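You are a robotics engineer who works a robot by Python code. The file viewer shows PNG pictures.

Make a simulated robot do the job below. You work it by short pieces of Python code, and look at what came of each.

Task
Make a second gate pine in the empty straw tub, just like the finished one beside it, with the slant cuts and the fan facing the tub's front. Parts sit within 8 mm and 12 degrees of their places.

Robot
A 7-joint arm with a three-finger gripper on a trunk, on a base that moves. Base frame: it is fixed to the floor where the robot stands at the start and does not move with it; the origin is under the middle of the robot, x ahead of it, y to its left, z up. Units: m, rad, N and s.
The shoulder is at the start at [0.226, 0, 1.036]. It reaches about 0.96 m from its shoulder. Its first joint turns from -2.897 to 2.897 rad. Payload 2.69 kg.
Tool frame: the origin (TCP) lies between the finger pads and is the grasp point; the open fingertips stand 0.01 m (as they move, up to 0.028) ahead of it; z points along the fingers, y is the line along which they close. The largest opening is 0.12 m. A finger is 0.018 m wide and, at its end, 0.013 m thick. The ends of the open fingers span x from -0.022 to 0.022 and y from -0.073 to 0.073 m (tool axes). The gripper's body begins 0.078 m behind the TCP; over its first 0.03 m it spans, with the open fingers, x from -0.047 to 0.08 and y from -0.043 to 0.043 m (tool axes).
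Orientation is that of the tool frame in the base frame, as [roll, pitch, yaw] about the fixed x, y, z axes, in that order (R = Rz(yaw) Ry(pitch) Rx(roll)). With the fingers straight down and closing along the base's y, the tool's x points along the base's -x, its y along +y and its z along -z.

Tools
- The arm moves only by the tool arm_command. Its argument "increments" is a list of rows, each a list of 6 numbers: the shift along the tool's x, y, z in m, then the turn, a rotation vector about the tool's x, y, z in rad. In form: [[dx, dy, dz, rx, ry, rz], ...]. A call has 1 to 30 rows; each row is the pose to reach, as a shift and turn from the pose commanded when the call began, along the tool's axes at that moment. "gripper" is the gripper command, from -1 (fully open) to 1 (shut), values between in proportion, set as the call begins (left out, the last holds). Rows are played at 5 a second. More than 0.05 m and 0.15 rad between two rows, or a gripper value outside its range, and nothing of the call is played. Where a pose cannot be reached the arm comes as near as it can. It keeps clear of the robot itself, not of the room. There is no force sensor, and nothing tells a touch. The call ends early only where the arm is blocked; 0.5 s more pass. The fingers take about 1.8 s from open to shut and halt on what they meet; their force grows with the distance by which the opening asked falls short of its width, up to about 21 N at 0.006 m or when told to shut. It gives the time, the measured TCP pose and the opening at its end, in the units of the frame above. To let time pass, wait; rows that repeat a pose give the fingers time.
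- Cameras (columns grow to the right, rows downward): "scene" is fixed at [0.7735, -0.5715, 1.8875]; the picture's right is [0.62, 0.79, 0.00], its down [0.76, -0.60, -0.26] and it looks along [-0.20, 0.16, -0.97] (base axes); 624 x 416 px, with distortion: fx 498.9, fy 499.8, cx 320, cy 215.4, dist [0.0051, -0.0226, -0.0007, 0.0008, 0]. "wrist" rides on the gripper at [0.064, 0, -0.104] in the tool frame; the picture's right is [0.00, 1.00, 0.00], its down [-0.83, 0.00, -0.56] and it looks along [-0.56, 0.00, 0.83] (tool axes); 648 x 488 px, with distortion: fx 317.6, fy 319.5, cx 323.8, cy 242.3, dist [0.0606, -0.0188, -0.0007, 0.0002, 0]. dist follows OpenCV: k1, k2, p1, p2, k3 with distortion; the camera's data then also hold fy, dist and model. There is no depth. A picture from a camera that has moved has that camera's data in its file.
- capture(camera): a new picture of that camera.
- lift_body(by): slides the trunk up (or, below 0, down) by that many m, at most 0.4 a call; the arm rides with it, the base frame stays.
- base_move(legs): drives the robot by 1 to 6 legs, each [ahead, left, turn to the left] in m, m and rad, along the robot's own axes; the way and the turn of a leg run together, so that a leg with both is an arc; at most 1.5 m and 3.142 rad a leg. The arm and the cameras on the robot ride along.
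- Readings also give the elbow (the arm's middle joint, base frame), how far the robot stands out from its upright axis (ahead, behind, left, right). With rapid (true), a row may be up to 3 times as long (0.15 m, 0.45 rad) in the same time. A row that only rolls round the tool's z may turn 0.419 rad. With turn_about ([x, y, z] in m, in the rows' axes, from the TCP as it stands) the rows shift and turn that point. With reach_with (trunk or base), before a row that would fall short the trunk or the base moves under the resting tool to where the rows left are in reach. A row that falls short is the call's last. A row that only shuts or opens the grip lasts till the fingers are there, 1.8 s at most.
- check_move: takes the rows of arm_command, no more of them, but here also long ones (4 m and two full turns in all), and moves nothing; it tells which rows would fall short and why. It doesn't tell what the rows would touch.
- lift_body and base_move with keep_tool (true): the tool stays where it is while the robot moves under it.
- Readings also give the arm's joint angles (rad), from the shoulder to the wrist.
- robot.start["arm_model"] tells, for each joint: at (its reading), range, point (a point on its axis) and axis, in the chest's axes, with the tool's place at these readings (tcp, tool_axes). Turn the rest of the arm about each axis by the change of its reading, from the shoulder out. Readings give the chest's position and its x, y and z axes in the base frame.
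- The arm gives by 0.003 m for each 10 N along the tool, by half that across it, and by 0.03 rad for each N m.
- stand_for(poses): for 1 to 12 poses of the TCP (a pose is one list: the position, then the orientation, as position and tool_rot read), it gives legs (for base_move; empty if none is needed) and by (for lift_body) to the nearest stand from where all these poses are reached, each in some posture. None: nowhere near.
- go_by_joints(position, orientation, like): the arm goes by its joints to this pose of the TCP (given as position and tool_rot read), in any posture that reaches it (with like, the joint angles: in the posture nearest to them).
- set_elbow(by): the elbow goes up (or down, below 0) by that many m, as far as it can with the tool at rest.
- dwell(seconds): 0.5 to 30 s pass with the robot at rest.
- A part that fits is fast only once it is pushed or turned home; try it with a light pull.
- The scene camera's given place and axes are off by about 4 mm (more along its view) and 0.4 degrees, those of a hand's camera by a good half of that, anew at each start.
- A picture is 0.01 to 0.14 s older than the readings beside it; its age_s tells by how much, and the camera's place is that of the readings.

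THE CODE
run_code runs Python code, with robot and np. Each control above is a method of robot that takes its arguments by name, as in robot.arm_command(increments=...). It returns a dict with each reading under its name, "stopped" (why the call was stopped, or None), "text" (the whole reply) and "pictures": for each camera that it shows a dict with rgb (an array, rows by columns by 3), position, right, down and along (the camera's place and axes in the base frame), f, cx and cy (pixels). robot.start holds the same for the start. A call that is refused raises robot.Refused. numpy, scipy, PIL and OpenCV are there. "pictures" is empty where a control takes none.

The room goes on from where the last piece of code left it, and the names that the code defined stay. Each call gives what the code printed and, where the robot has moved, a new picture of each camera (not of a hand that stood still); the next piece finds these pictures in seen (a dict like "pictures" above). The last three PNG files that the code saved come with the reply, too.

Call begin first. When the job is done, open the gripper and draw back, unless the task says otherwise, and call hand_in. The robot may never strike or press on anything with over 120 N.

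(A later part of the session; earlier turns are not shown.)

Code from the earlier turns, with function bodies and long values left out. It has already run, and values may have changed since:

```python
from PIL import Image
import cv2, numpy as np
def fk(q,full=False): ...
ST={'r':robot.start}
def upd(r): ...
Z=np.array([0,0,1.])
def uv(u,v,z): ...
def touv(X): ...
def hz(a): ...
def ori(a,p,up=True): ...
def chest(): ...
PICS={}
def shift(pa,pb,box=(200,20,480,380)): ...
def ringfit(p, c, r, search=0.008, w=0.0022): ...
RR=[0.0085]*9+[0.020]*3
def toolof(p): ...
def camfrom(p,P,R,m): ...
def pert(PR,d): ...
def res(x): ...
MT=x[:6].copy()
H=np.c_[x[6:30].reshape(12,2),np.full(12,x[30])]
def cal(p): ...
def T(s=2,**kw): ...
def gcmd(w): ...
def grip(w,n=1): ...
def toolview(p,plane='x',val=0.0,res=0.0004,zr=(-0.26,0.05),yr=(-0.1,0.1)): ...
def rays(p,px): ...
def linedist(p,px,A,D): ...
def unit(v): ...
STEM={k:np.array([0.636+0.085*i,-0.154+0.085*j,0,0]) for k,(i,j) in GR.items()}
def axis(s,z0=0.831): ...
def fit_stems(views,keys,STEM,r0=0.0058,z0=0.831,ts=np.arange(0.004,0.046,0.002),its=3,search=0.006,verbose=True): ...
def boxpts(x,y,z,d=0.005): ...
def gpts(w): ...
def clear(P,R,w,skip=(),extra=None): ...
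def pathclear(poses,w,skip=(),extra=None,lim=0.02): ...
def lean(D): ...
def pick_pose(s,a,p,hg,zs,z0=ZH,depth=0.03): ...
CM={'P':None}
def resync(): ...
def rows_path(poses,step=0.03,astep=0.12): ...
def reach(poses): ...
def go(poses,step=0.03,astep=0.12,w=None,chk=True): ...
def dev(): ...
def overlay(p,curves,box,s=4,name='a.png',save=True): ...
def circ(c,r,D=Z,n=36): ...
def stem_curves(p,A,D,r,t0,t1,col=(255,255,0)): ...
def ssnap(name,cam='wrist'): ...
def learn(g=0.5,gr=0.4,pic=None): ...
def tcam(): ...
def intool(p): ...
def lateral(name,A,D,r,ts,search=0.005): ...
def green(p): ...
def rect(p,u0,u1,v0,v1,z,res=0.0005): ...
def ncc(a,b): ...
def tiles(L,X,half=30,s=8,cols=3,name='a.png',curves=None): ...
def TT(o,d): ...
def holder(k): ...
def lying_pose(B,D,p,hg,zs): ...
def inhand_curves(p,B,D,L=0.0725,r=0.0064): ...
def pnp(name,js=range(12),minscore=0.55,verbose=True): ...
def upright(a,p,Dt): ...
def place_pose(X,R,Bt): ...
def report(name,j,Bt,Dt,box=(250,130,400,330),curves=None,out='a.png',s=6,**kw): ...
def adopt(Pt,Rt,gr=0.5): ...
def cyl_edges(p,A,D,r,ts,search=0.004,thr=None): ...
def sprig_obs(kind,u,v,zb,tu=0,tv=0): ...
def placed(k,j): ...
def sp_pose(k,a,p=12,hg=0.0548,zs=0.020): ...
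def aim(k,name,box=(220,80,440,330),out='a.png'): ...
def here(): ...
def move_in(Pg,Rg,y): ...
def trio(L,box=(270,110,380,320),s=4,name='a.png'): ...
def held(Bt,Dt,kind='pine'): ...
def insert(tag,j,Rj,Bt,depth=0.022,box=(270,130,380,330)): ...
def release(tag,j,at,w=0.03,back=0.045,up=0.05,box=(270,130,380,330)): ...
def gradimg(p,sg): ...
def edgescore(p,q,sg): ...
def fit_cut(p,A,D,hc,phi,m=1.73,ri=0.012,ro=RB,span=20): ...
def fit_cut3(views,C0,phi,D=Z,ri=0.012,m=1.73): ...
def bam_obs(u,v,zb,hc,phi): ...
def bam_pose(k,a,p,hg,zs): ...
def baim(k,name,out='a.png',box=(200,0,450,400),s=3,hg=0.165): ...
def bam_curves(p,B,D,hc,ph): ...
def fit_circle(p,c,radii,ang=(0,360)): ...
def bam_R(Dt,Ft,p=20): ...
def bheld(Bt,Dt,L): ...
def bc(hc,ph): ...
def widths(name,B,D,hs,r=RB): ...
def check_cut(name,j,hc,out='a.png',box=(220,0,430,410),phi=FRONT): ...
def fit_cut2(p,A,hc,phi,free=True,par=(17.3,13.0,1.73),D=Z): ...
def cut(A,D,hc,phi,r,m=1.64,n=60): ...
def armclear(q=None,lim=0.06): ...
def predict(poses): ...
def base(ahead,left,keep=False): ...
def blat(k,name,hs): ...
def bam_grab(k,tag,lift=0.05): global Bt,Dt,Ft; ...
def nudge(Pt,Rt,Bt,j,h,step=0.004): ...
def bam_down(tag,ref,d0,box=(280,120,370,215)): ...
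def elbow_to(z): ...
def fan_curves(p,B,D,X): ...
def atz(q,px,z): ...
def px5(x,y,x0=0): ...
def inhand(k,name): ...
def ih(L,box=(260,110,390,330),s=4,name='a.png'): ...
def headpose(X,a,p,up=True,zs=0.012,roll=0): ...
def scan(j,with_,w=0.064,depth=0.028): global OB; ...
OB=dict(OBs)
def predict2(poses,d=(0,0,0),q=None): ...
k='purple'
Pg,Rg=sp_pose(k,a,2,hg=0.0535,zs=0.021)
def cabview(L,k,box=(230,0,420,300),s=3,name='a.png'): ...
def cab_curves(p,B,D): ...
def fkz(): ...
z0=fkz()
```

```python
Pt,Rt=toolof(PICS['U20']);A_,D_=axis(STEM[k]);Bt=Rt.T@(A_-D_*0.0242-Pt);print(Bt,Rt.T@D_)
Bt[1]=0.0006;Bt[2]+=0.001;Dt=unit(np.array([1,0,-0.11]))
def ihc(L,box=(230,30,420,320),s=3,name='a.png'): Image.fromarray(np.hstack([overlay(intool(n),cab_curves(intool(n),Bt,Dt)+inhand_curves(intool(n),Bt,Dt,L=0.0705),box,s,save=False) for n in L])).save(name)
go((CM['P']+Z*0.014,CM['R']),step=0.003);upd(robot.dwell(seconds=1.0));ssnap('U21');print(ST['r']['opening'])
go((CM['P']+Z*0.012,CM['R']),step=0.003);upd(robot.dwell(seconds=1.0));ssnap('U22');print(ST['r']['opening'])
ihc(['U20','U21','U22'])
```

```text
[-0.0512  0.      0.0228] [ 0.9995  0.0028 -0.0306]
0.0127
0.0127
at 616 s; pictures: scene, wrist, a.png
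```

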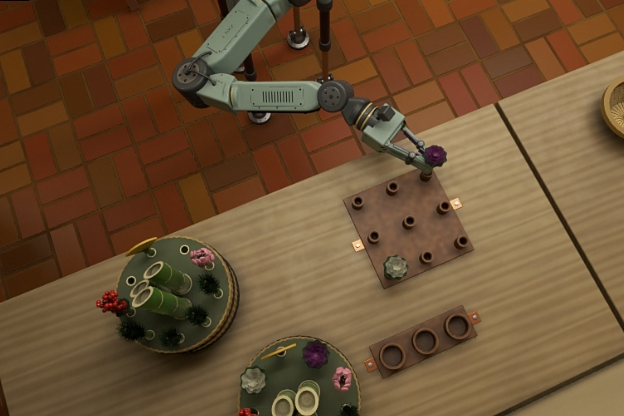

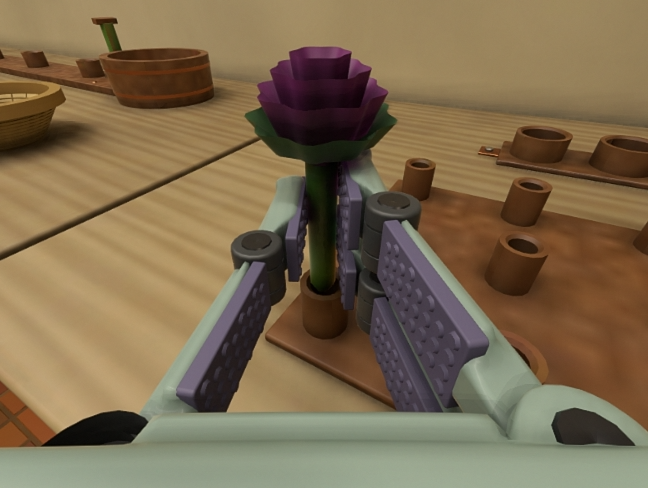

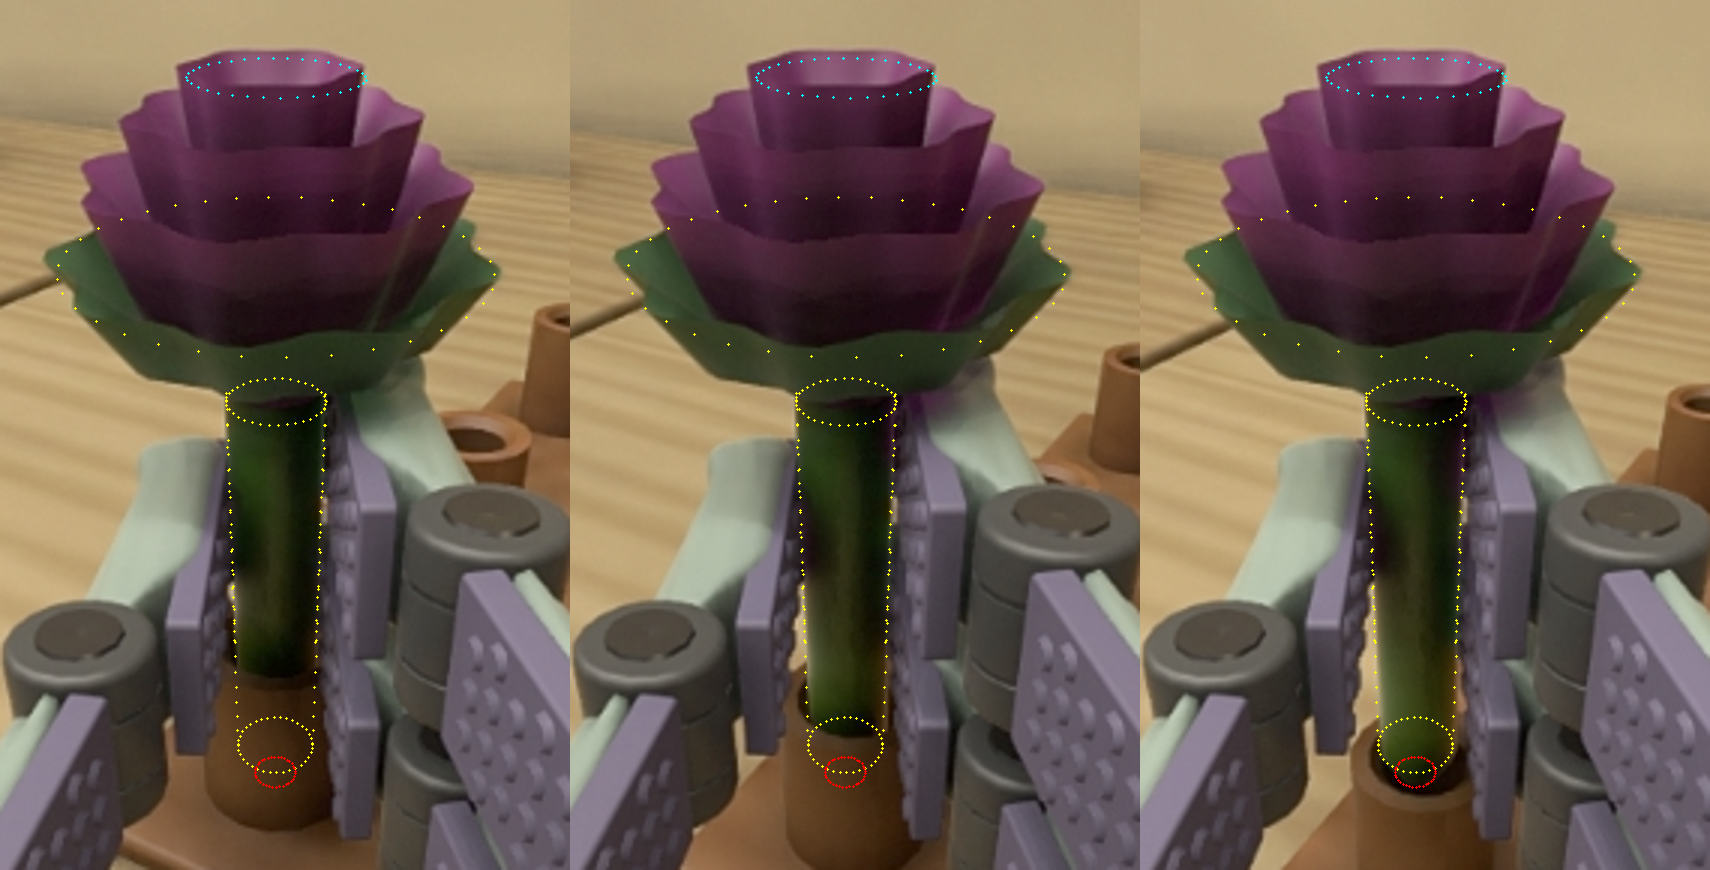

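```python
Bt=Bt+Dt*0.0007
go((CM['P']+Z*0.03,CM['R']),step=0.006);upd(robot.dwell(seconds=0.5));ssnap('U23');print(ST['r']['opening'])
OB.pop('purple');ex=held(Bt,Dt,'purple');j=1
at=-28;Rj=upright(at,6,Dt);Ph=place_pose(H[j]+Z*0.015,Rj,Bt)
path=[(CM['P']+Z*0.04-hz(30)*0.02,CM['R']),(uv(0.55,-0.22,1.0),upright(10,6,Dt)),(uv(0.52,-0.44,1.0),upright(-18,6,Dt)),(Ph[0]-hz(at)*0.035+Z*0.015,Rj),Ph]
print(pathclear([here()]+path,0.013,extra=ex,lim=0.04));predict2(path+[place_pose(H[j]-Z*0.026,Rj,Bt)]);print(reach(path))
P2=place_pose(H[j]-Z*0.025,Rj,Bt)
print(pathclear([Ph,P2],0.013,lim=0.03),pathclear([P2,(P2[0]-hz(at)*0.045,Rj),(P2[0]-hz(at)*0.08+Z*0.05,Rj)],0.03,lim=0.03))
ihc(['U22','U23'],box=(260,130,390,330),s=5)
```

```text
0.0127
{'t2': 10.4, 't0': 14.2, 'tub': 15.0, 't10': 22.1, 'holders': 24.9}
   [ 1.28  1.61 -1.19  2.22 -2.3   0.58  0.96] 0.0 el [ 0.18 -0.39  0.86] wr [ 0.4  -0.12  0.97]
   [ 1.76  1.73 -1.07  2.18 -1.91  0.56  0.74] 0.0 el [ 0.02 -0.41  0.9 ] wr [ 0.32 -0.26  1.03]
   [ 1.9   1.69 -1.11  2.01 -2.15  0.71  0.83] 0.0 el [-0.03 -0.41  0.89] wr [ 0.3  -0.37  1.03]
   [ 1.74  1.69 -1.17  1.83 -2.36  0.8   0.94] 0.0 el [ 0.02 -0.42  0.89] wr [ 0.36 -0.39  1.02]
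   [ 1.67  1.68 -1.21  1.73 -2.4   0.76  0.93] 0.0 el [ 0.05 -0.42  0.88] wr [ 0.39 -0.41  1.  ]
   [ 1.68  1.6  -1.24  1.78 -2.51  0.75  0.96] 0.0 el [ 0.05 -0.42  0.85] wr [ 0.39 -0.41  0.96]
(True, 'every row is in reach')
{'tub': 2.9, 't0': 14.2, 't2': 14.6} {'tub': 2.9, 't0': 6.2, 't2': 18.4}
at 619 s; pictures: scene, wrist, a.png
```

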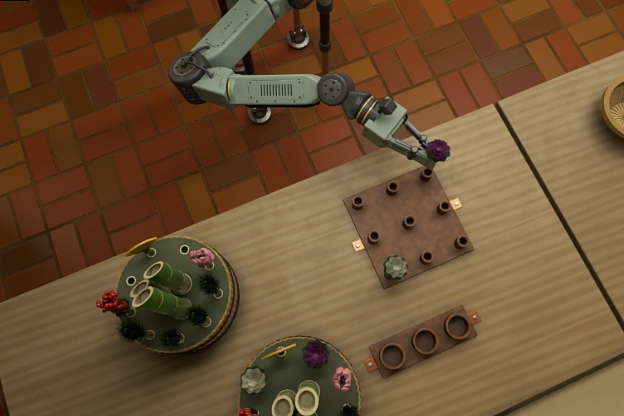

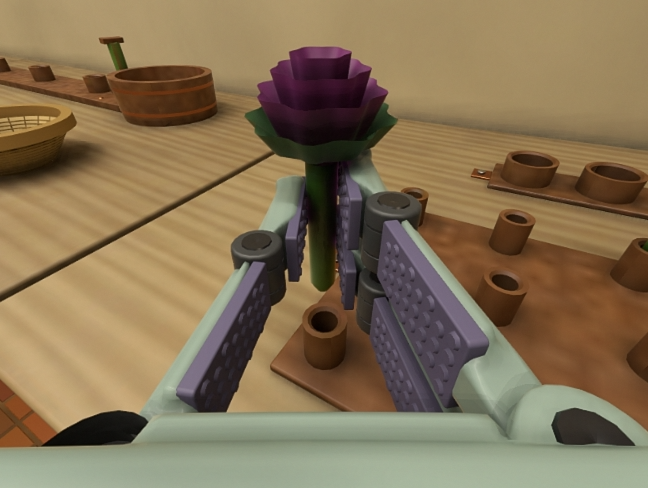

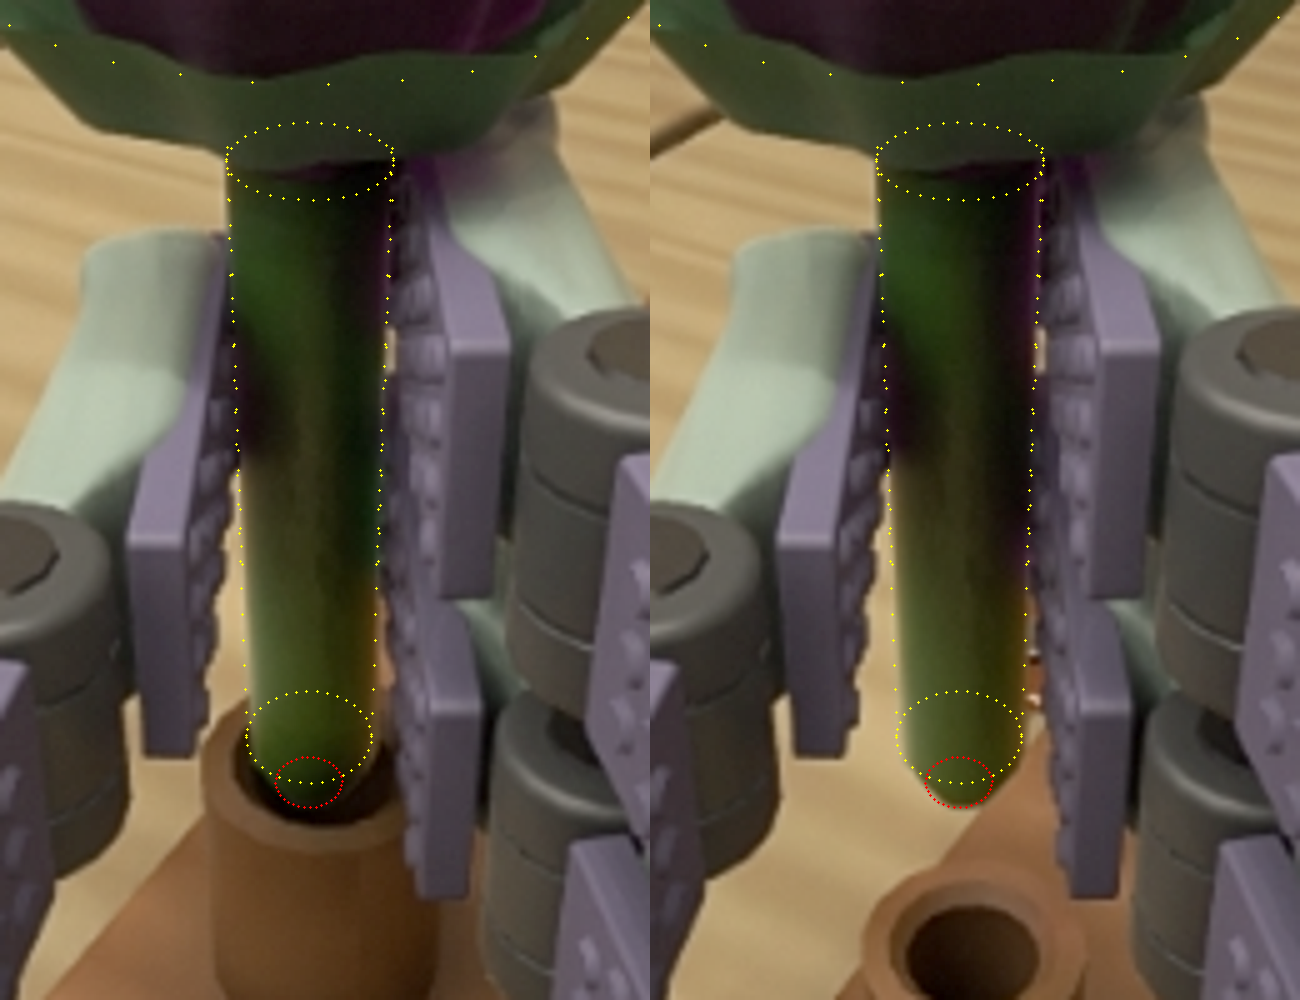

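```python
go(path[:1],step=0.012,astep=0.05)
go(path[1:3],step=0.018,astep=0.06);ssnap('U24');print(dev(),ST['r']['opening'],armclear());learn(pic='U24')
go(path[3:4],step=0.012,astep=0.06);go(Ph,step=0.008);ssnap('U25');print(dev(),armclear())
Pt,Rt=report('U25',j,Bt,Dt,s=5,box=(250,140,400,340))
```

```text
('dev mm', array([-1.6224, -0.1311,  2.7   ]), array([-0.0006,  0.003 ,  0.0035]), [1.908, 1.721, -1.105, 1.998, -2.117, 0.693, 0.827]) 0.0127 {}
('dev mm', array([ 0.2044, -0.7234,  0.2451]), array([-0.0066, -0.0058, -0.0001]), [1.672, 1.696, -1.22, 1.728, -2.409, 0.747, 0.953]) {}
pnp [1] d [1.1028 0.0781 0.7096] [-0.0002 -0.0007  0.0001] rms px 0.010257921582255953
tip-hole mm [ 1.0759 -0.5557 16.4639] tilt [-0.0069  0.0057]
at 630 s; pictures: scene, wrist, a.png
```

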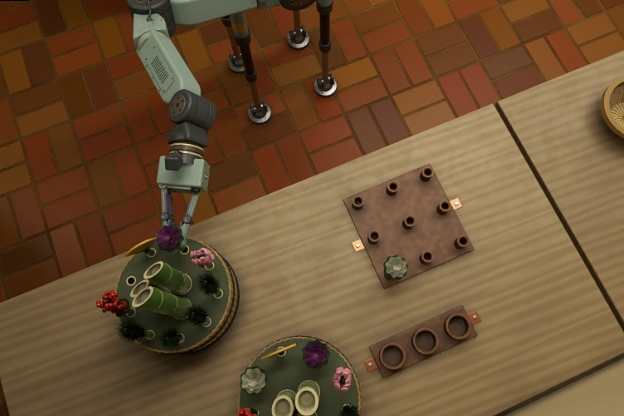

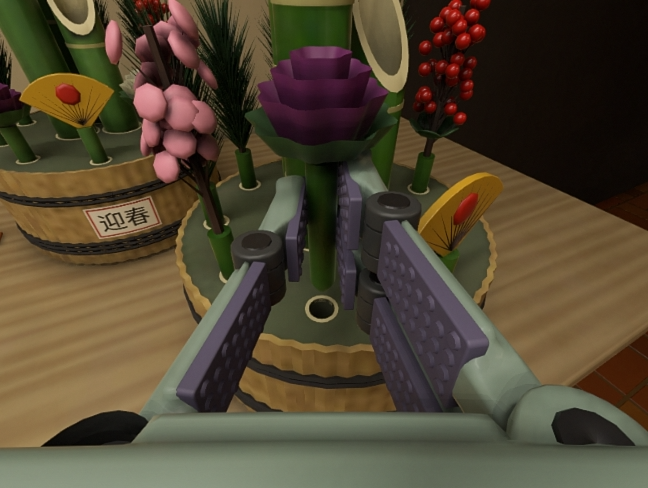

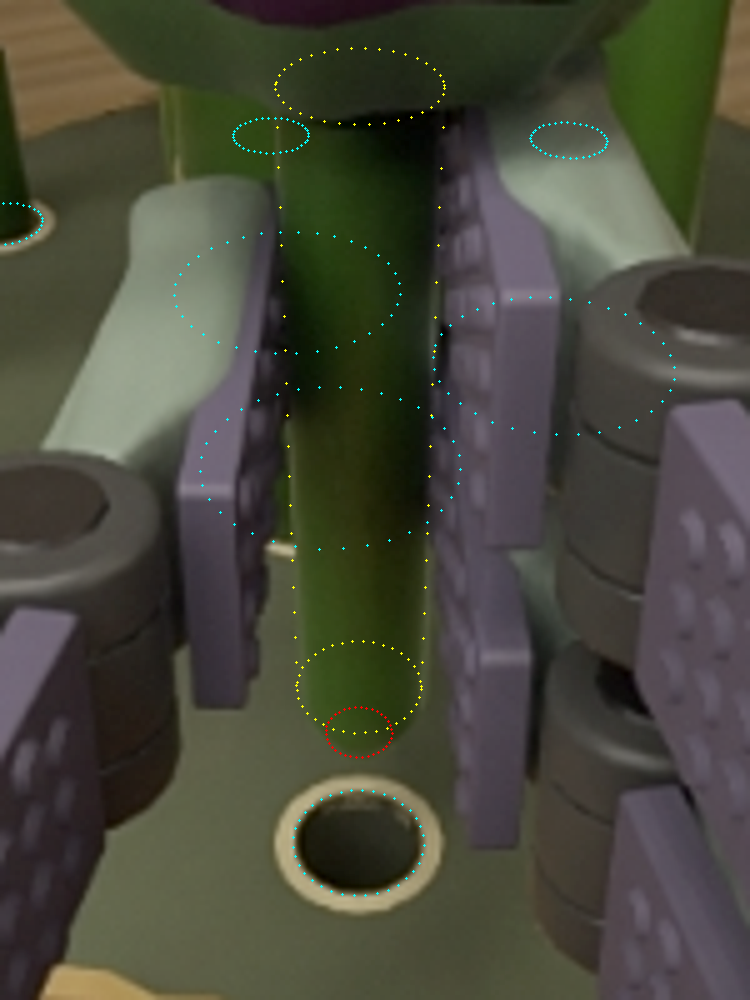

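```python
insert('U',j,Rj,Bt,depth=0.024);ihc(['U25','Ui1','Ui2'],box=(230,30,420,330))
```

```text
('dev mm', array([-0.4616,  1.3757,  0.0451]), array([ 0.0001,  0.0016, -0.001 ]), [1.679, 1.616, -1.248, 1.775, -2.496, 0.754, 0.97]) 0.0127
at 634 s; pictures: scene, wrist, a.png
```

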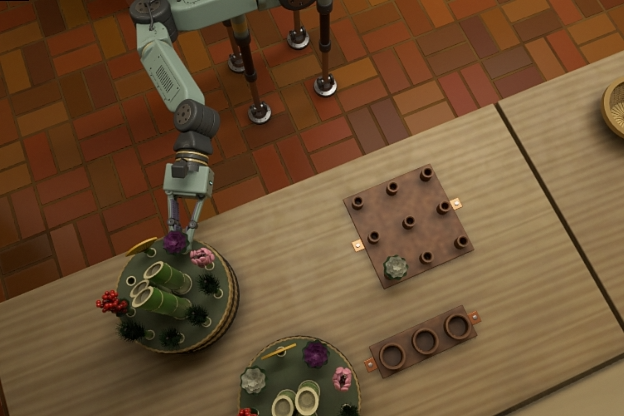

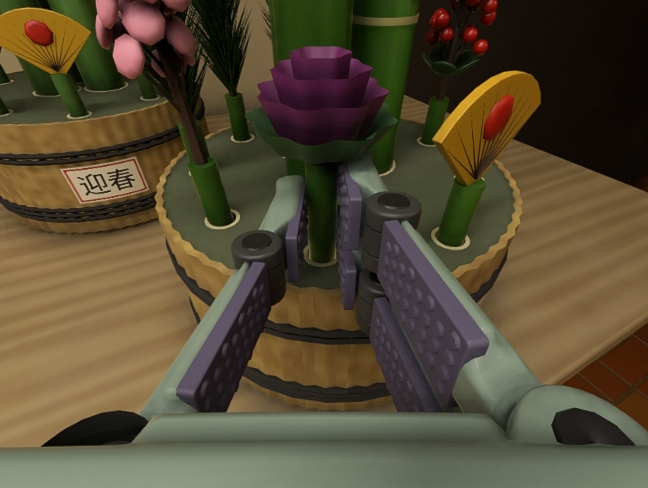

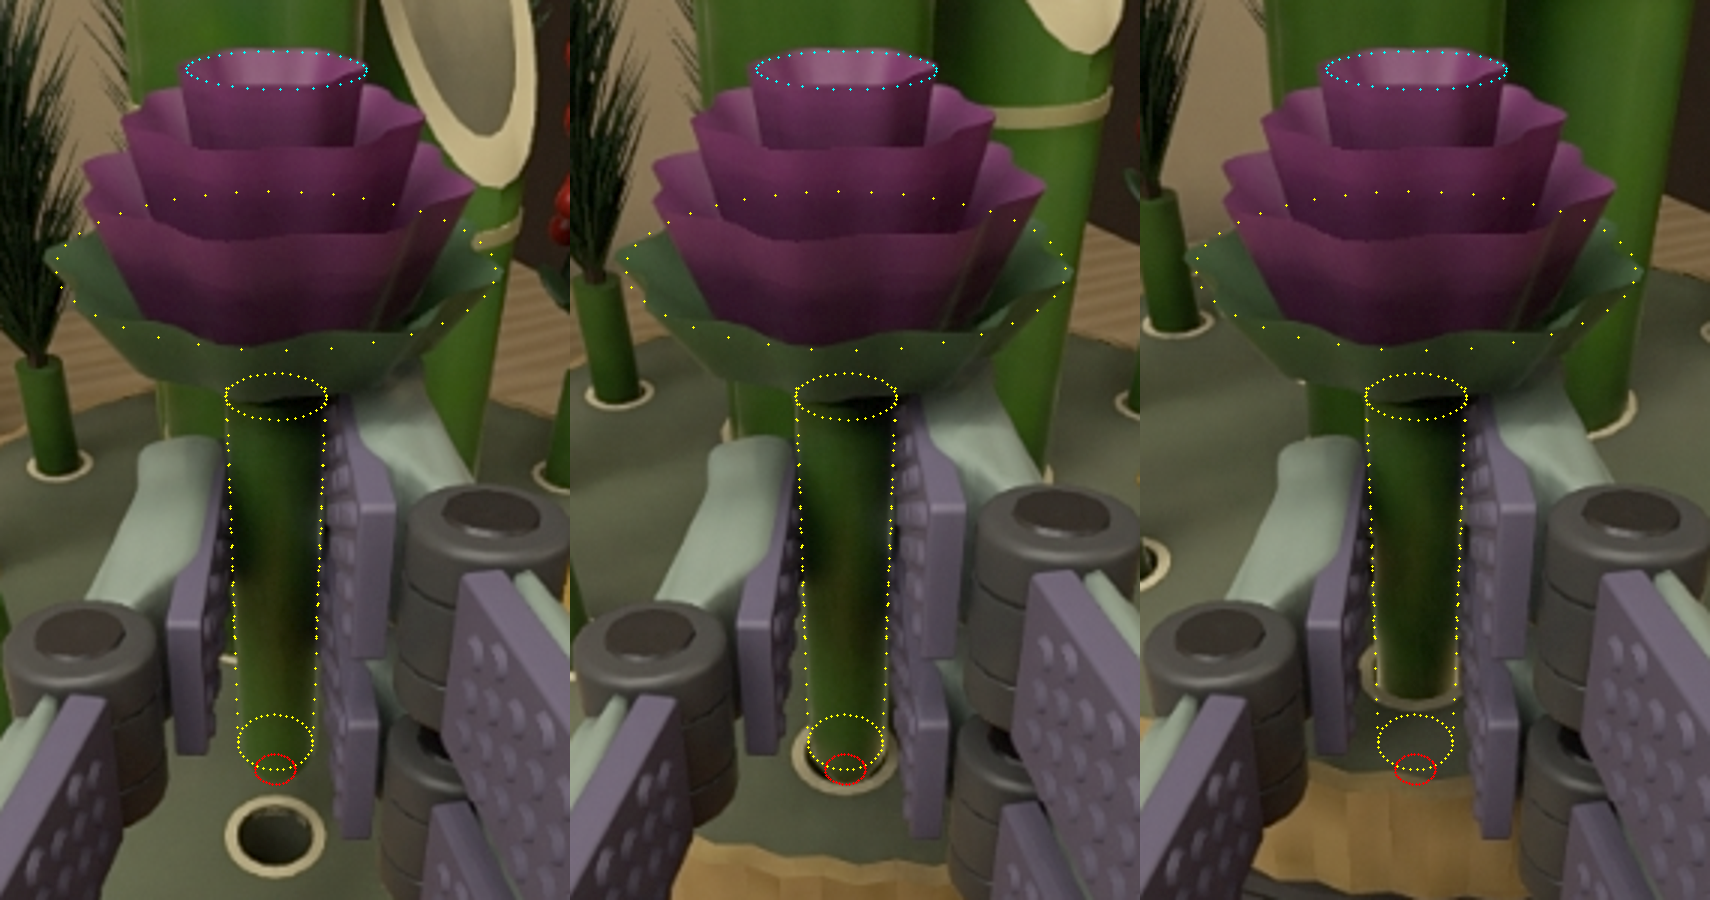

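```python
grip(0.028);ssnap('Ui3');R=CM['R']
go((CM['P']-hz(at)*0.02,R),step=0.003);ssnap('Ui4')
go((CM['P']-hz(at)*0.035,R),step=0.005);ssnap('Ui5')
def seatview(L,j,box=(230,30,420,330),s=3,name='a.png'):
    o=[]
    for n in L:
        p=camfrom(PICS[n],*pnp(n,verbose=False),MT);o.append(overlay(p,cab_curves(p,H[j]-Z*0.04,Z)+[(circ(H[j],RR[j]-0.0012),(0,255,255))],box,s,save=False))
    Image.fromarray(np.hstack(o)).save(name)
seatview(['Ui3','Ui4','Ui5'],j)
```

```text
no rings
no rings
at 640 s; pictures: scene, wrist, a.png
```

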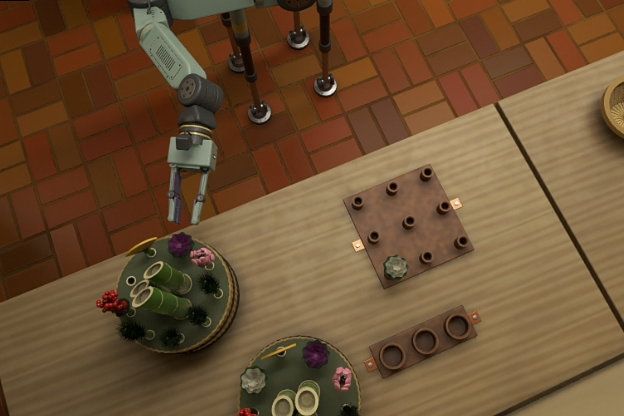

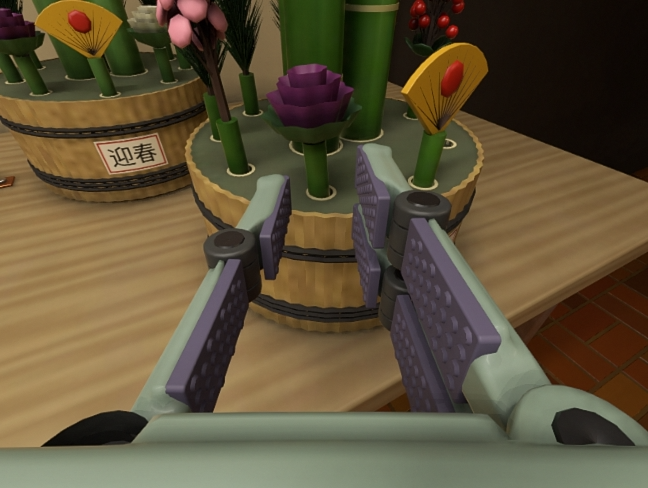

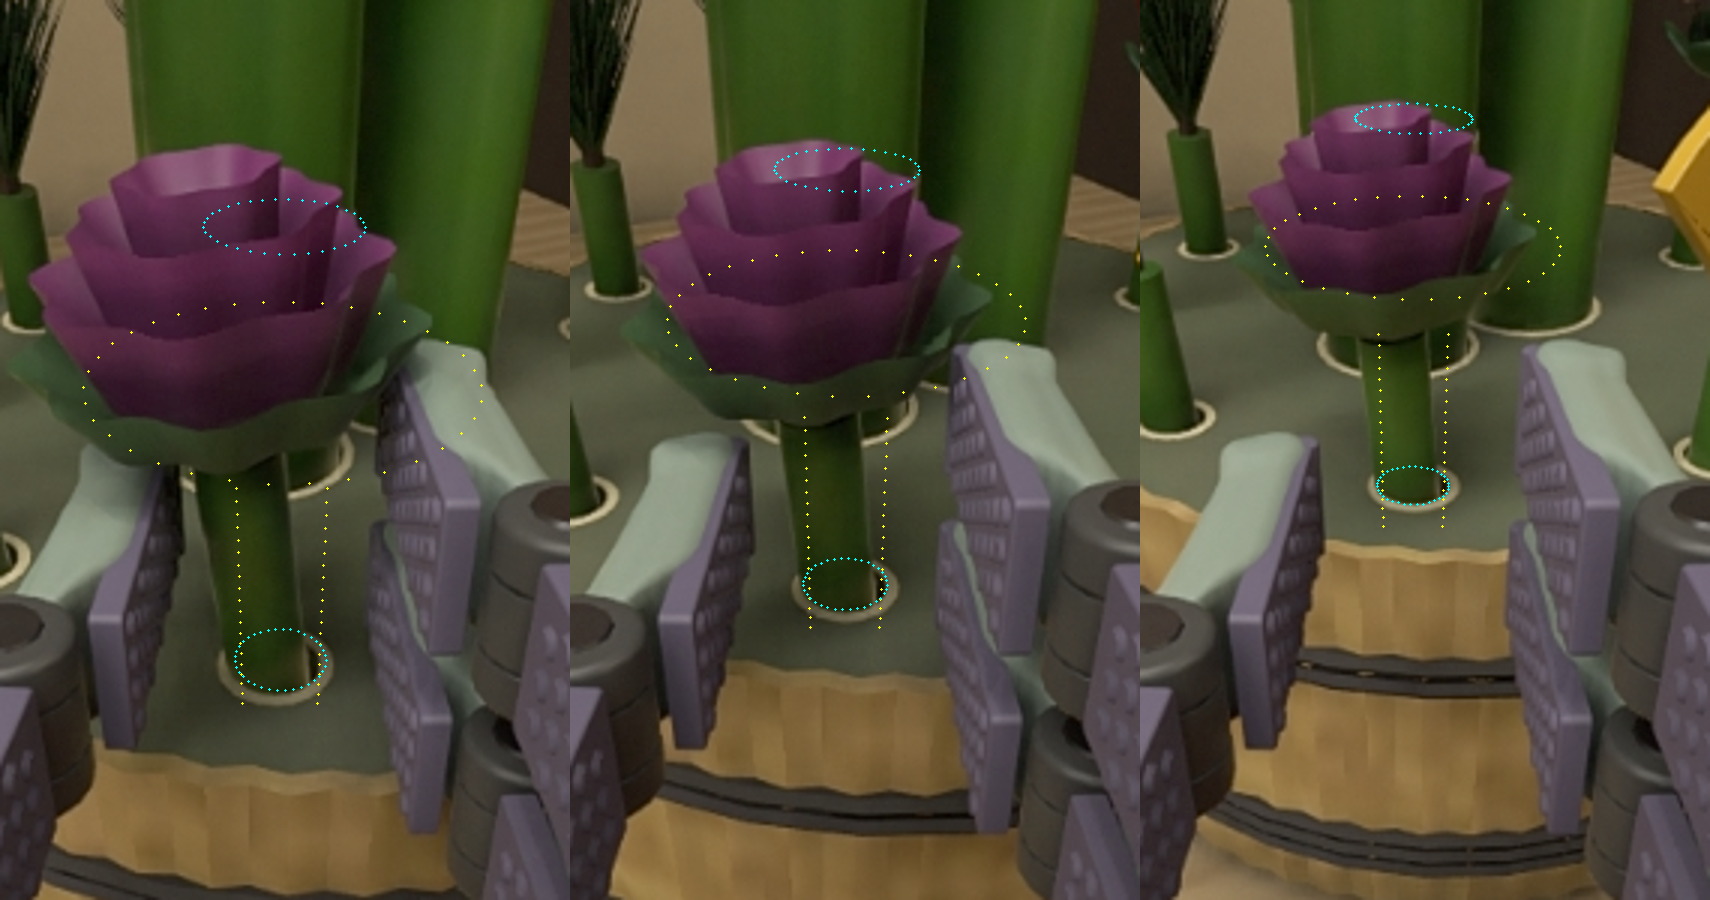

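```python
placed('purple',1)
go([(CM['P']-hz(at)*0.03+Z*0.03,CM['R']),(uv(0.52,-0.36,0.99),ori(0,10))],step=0.025,astep=0.1)
ssnap('W_0')
r=upd(robot.lift_body(by=0.15));upd(robot.dwell(seconds=0.5));resync();print(touv(CM['P']),r['chest position'],r['joint angles'])
k='white'
for d in ((0,0,0),(0,-0.05,0)):
  for a in (40,45,50):
    Pg,Rg=sp_pose(k,a,5,hg=0.0525,zs=0.022);Pa=Pg-hz(a)*0.05
    pp=[(uv(0.62,-0.30,1.02),ori(30,20)),(Pa-hz(a)*0.02+Z*0.07,lean(Z)@ori(a,12)),(Pa,Rg),(Pg,Rg)]
    print(d,a,pathclear([here()]+pp,0.036,skip=(k,),lim=0.04))
    predict2(pp,d)
```

```text
[ 0.5184 -0.3601  1.1406] [-0.0729, -0.0462, 0.9708] [1.937, 1.751, -1.094, 2.025, -1.613, 0.559, 0.415]
(0, 0, 0) 40 {'holders': 3.7, 'table': 17.4}
   [ 1.52  1.46 -1.13  1.66 -1.16  0.89 -0.46] 0.0 el [ 0.1  -0.42  0.95] wr [ 0.43 -0.41  1.1 ]
   [ 1.18  1.25 -1.14  1.4  -1.12  0.81 -0.82] 0.0 el [ 0.21 -0.36  0.87] wr [ 0.56 -0.36  0.98]
   [ 1.12  1.03 -1.09  1.34 -1.08  0.76 -1.08] 0.0 el [ 0.22 -0.33  0.8 ] wr [ 0.57 -0.35  0.88]
   [ 0.99  1.07 -1.07  1.23 -1.07  0.71 -1.1 ] 0.0 el [ 0.25 -0.31  0.81] wr [ 0.61 -0.32  0.88]
(0, 0, 0) 45 {'holders': 3.6, 'table': 17.4}
   [ 1.52  1.46 -1.13  1.66 -1.16  0.89 -0.46] 0.0 el [ 0.1  -0.42  0.95] wr [ 0.43 -0.41  1.1 ]
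   [ 1.11  1.26 -1.08  1.26 -1.04  0.94 -0.95] 0.0 el [ 0.23 -0.35  0.87] wr [ 0.58 -0.38  0.98]
   [ 1.05  1.06 -1.03  1.2  -0.99  0.9  -1.19] 0.0 el [ 0.23 -0.32  0.81] wr [ 0.59 -0.37  0.88]
   [ 0.94  1.09 -1.02  1.11 -0.98  0.85 -1.21] 0.0 el [ 0.27 -0.3   0.82] wr [ 0.62 -0.34  0.88]
(0, 0, 0) 50 {'holders': 3.5, 'tub': 12.2, 'table': 17.4, 't1': 21.2, 't2': 32.7}
   [ 1.52  1.46 -1.13  1.66 -1.16  0.89 -0.46] 0.0 el [ 0.1  -0.42  0.95] wr [ 0.43 -0.41  1.1 ]
   [ 1.04  1.28 -1.03  1.1  -0.96  1.08 -1.08] 0.0001 el [ 0.25 -0.34  0.89] wr [ 0.6  -0.4   0.98]
   [ 0.98  1.11 -0.98  1.04 -0.91  1.04 -1.29] 0.0 el [ 0.26 -0.31  0.83] wr [ 0.61 -0.39  0.88]
   [ 0.88  1.13 -0.98  0.97 -0.91  0.98 -1.31] 0.0 el [ 0.28 -0.29  0.84] wr [ 0.64 -0.35  0.88]
(0, -0.05, 0) 40 {'holders': 3.7, 'table': 17.4}
   [ 1.52  1.5  -1.17  1.79 -1.23  0.79 -0.32] 0.0 el [ 0.1  -0.47  0.96] wr [ 0.43 -0.41  1.1 ]
   [ 1.17  1.26 -1.2   1.51 -1.2   0.7  -0.69] 0.0 el [ 0.21 -0.41  0.87] wr [ 0.56 -0.36  0.98]
   [ 1.11  1.03 -1.16  1.45 -1.15  0.65 -0.98] 0.0 el [ 0.22 -0.38  0.8 ] wr [ 0.57 -0.35  0.88]
   [ 0.98  1.06 -1.13  1.34 -1.14  0.6  -1.  ] 0.0 el [ 0.25 -0.36  0.81] wr [ 0.61 -0.32  0.88]
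(0, -0.05, 0) 45 {'holders': 3.6, 'table': 17.4}
   [ 1.52  1.5  -1.17  1.79 -1.23  0.79 -0.32] 0.0 el [ 0.1  -0.47  0.96] wr [ 0.43 -0.41  1.1 ]
   [ 1.11  1.25 -1.13  1.39 -1.09  0.83 -0.85] 0.0 el [ 0.23 -0.4   0.87] wr [ 0.58 -0.38  0.98]
   [ 1.05  1.04 -1.09  1.33 -1.05  0.79 -1.11] 0.0 el [ 0.23 -0.37  0.8 ] wr [ 0.59 -0.37  0.88]
   [ 0.93  1.07 -1.07  1.23 -1.04  0.74 -1.13] 0.0 el [ 0.27 -0.35  0.81] wr [ 0.62 -0.34  0.88]
(0, -0.05, 0) 50 {'holders': 3.5, 'tub': 12.2, 'table': 17.4, 't1': 21.2, 't2': 32.7}
   [ 1.52  1.5  -1.17  1.79 -1.23  0.79 -0.32] 0.0 el [ 0.1  -0.47  0.96] wr [ 0.43 -0.41  1.1 ]
   [ 1.05  1.26 -1.08  1.25 -1.01  0.96 -0.98] 0.0001 el [ 0.25 -0.39  0.88] wr [ 0.6  -0.4   0.98]
   [ 0.99  1.07 -1.03  1.19 -0.97  0.92 -1.21] 0.0 el [ 0.25 -0.36  0.81] wr [ 0.61 -0.39  0.88]
   [ 0.88  1.1  -1.02  1.11 -0.96  0.87 -1.23] 0.0 el [ 0.28 -0.34  0.82] wr [ 0.64 -0.35  0.88]
at 645 s; pictures: scene, wrist
```

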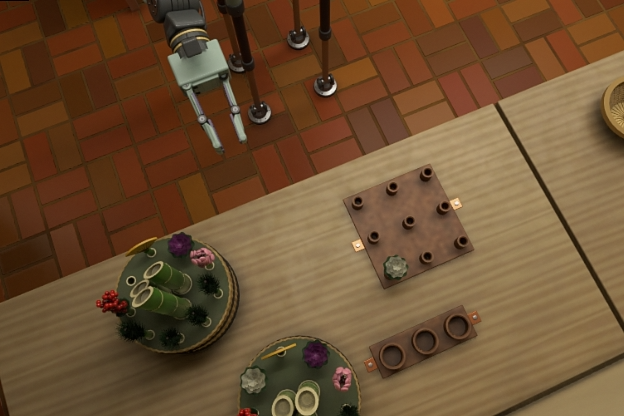

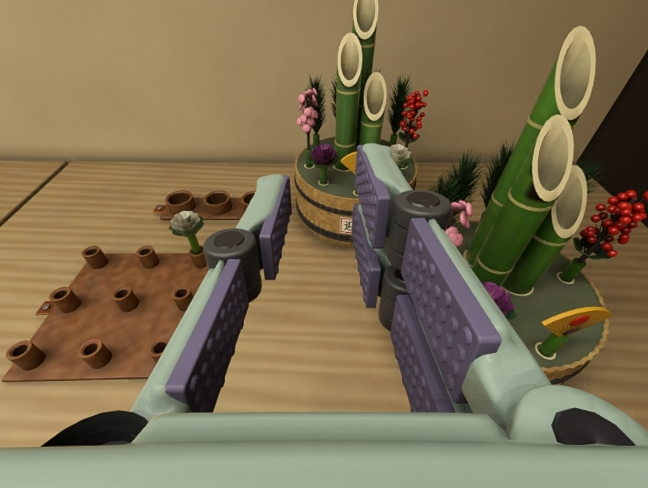

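```python
a=38;Pg,Rg=sp_pose(k,a,5,hg=0.0525,zs=0.022);Pa=Pg-hz(a)*0.05
pp=[(uv(0.62,-0.30,1.02),ori(30,20)),(Pa-hz(a)*0.02+Z*0.07,ori(a,10))]
go(pp,step=0.03,astep=0.1,w=0.036);ssnap('W0');learn(pic='W0')
elbow_to(1.0)
pp=[(Pa-hz(a)*0.01+Z*0.03,Rg),(Pa,Rg),(Pg-Z*0.002,Rg)];predict2(pp);predict(pp);print(reach(pp),pathclear([here()]+pp,0.036,skip=(k,),lim=0.04))
```

```text
elbow [ 0.1911 -0.391   0.9917] [1.269, 1.573, -1.63, 1.445, -0.26, 0.476, -1.358] {}
   [ 1.25  1.38 -1.57  1.41 -0.28  0.48 -1.5 ] 0.0 el [ 0.19 -0.38  0.93] wr [ 0.55 -0.35  0.91]
   [ 1.22  1.32 -1.57  1.37 -0.29  0.49 -1.55] 0.0 el [ 0.2  -0.37  0.91] wr [ 0.56 -0.34  0.88]
   [ 1.09  1.32 -1.55  1.25 -0.29  0.47 -1.56] 0.0 el [ 0.24 -0.35  0.9 ] wr [ 0.6  -0.31  0.88]
   [ 1.25  1.38 -1.57  1.41 -0.28  0.48 -1.5 ] 0.0 {'table': 50}
   [ 1.22  1.32 -1.57  1.37 -0.29  0.49 -1.55] 0.0 {'table': 20}
   [ 1.09  1.32 -1.55  1.25 -0.29  0.47 -1.56] 0.0 {'table': 18}
(True, 'every row is in reach') {'holders': 3.7, 'table': 15.4}
at 651 s; pictures: scene, wrist
```

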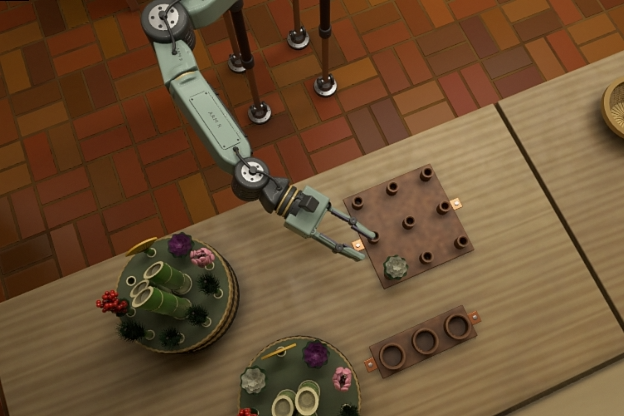

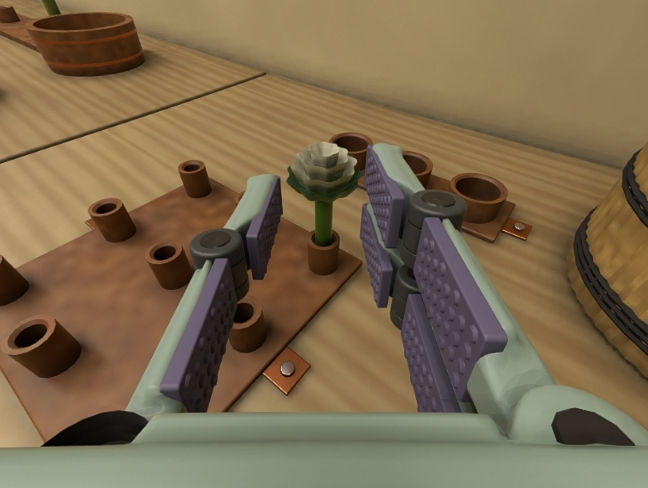

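```python
go(pp[:1],step=0.01,astep=0.04);ssnap('W1');print(dev(),armclear(),touv(ST['r']['elbow']));learn(pic='W1')
go((Pa+Z*0.001,Rg),step=0.005);ssnap('W2');print(dev(),armclear(),touv(ST['r']['elbow']));learn(pic='W2');y=aim(k,'W2',out=None);print(y)
cabview(['W1','W2'],k,box=(230,10,420,300),s=4)
```

```text
('dev mm', array([-2.1233,  1.4988, -0.4425]), array([ 0.0044,  0.001 , -0.005 ]), [1.255, 1.377, -1.571, 1.419, -0.286, 0.471, -1.492]) {'table': 50} [ 0.1942 -0.3831  0.927 ]
('dev mm', array([1.0631, 0.7921, 1.5575]), array([0.0044, 0.0021, 0.0009]), [1.218, 1.321, -1.567, 1.365, -0.305, 0.483, -1.532]) {'table': 22} [ 0.2025 -0.3733  0.9057]
stem in tool [ 0.0028 -0.0004  0.0714] [ 0.9962 -0.0046 -0.0869] measured y (np.float64(-0.2), np.float64(0.005), 25)
-0.0002039381996644153
at 655 s; pictures: scene, wrist, a.png
```

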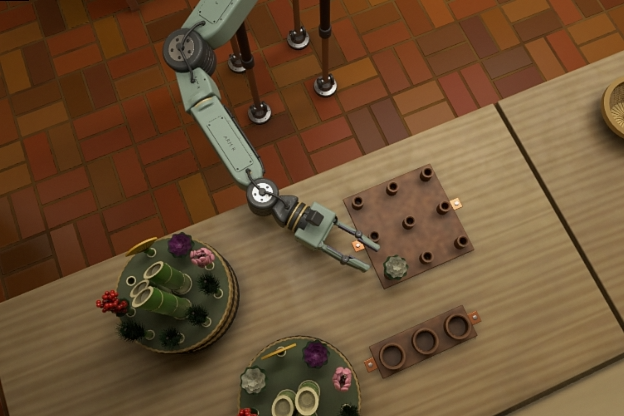

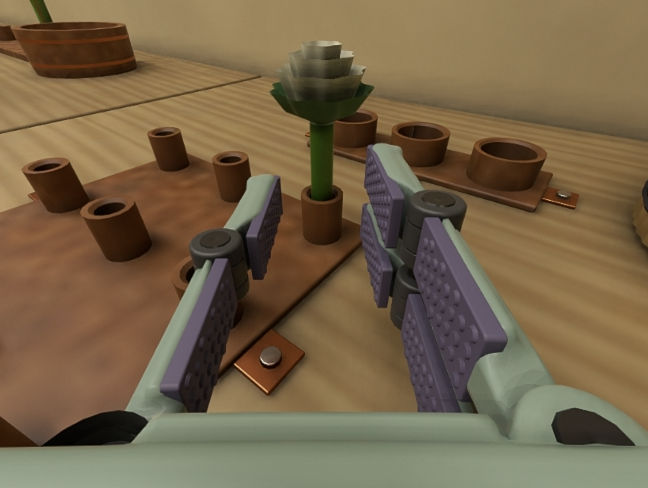

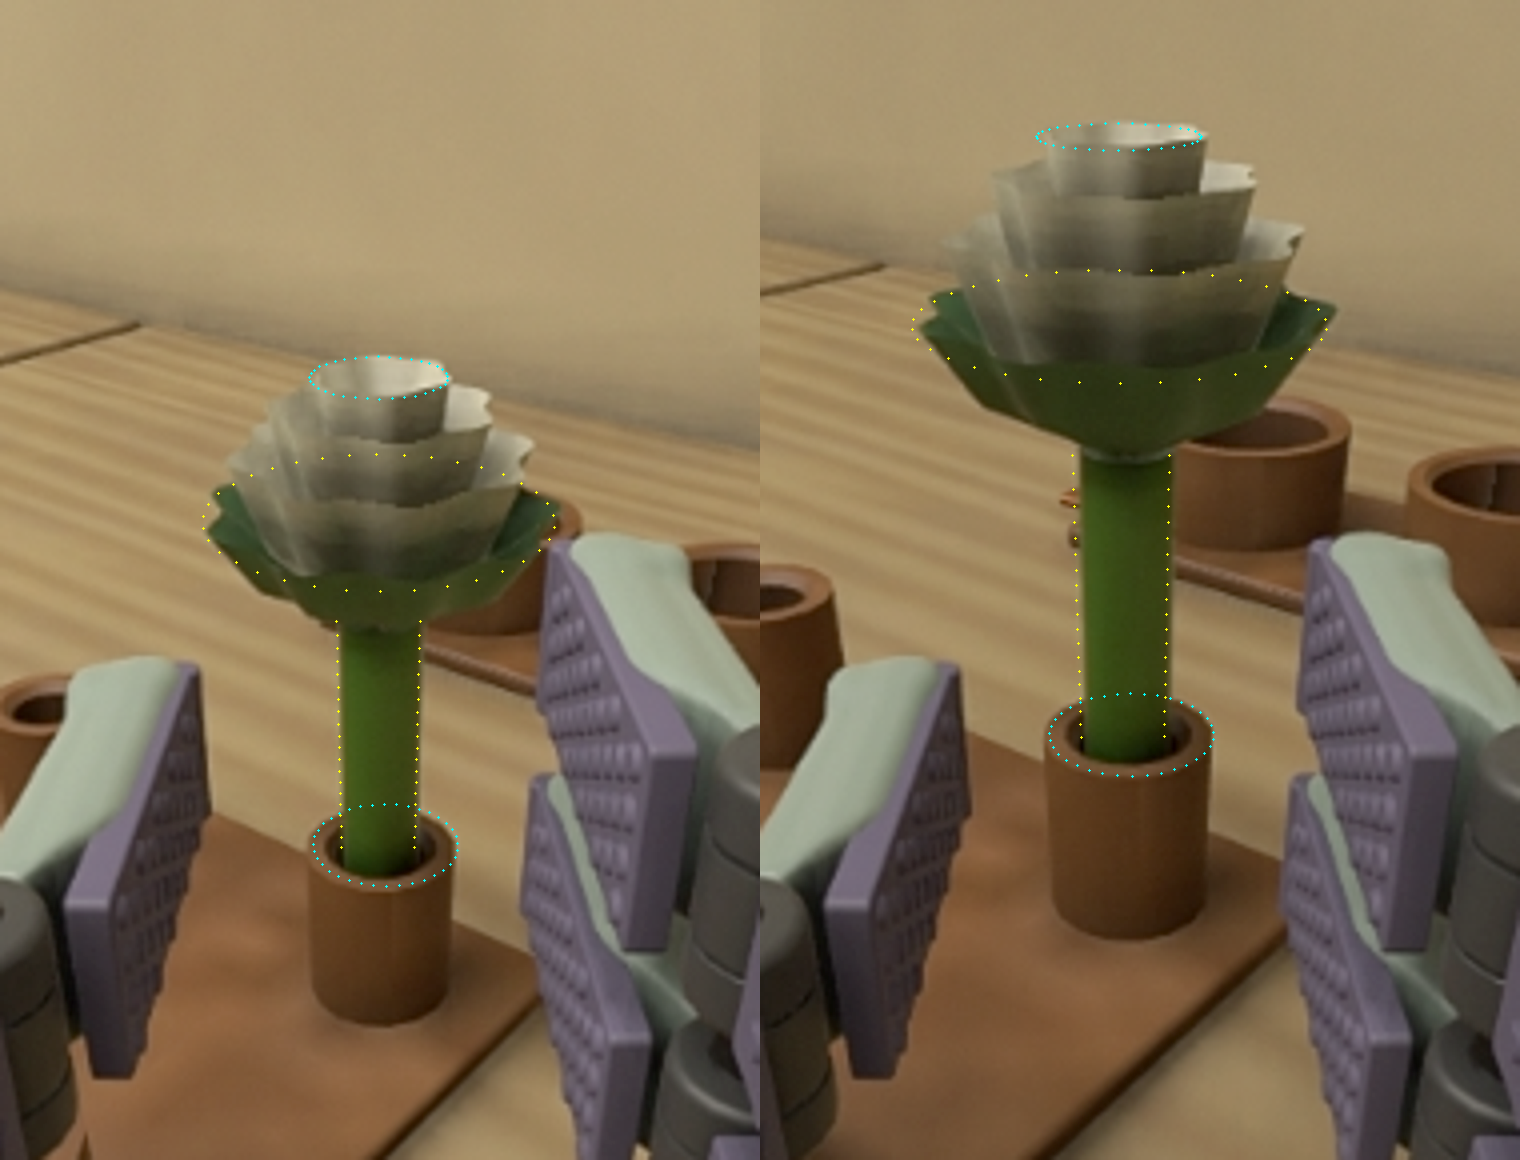

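```python
move_in(Pg+Z*0.0005,Rg,y);ssnap('W3');print(dev(),armclear(),touv(toolof(PICS['W3'])[0]-Pg)*1000);y2=aim(k,'W3',out=None)
grip(0.024);ssnap('W4');print(ST['r']['opening'],shift(PICS['W3'],PICS['W4'],(470,130,640,400)))
cabview(['U5','W3','W4'],k,box=(230,30,420,320))
```

```text
('dev mm', array([ 0.79  , -0.451 ,  0.2573]), array([-0.0024,  0.006 , -0.0019]), [1.084, 1.323, -1.541, 1.251, -0.314, 0.468, -1.529]) {'table': 23} [ 0.5677 -0.4446  0.5264]
stem in tool [ 0.0013 -0.0007  0.0217] [ 0.9957 -0.0003 -0.0926] measured y (np.float64(-0.17), np.float64(-0.004), 17)
0.0236 ((-0.08787035893597306, -0.23302130723595837), 0.6090489438531821)
at 658 s; pictures: scene, wrist, a.png
```

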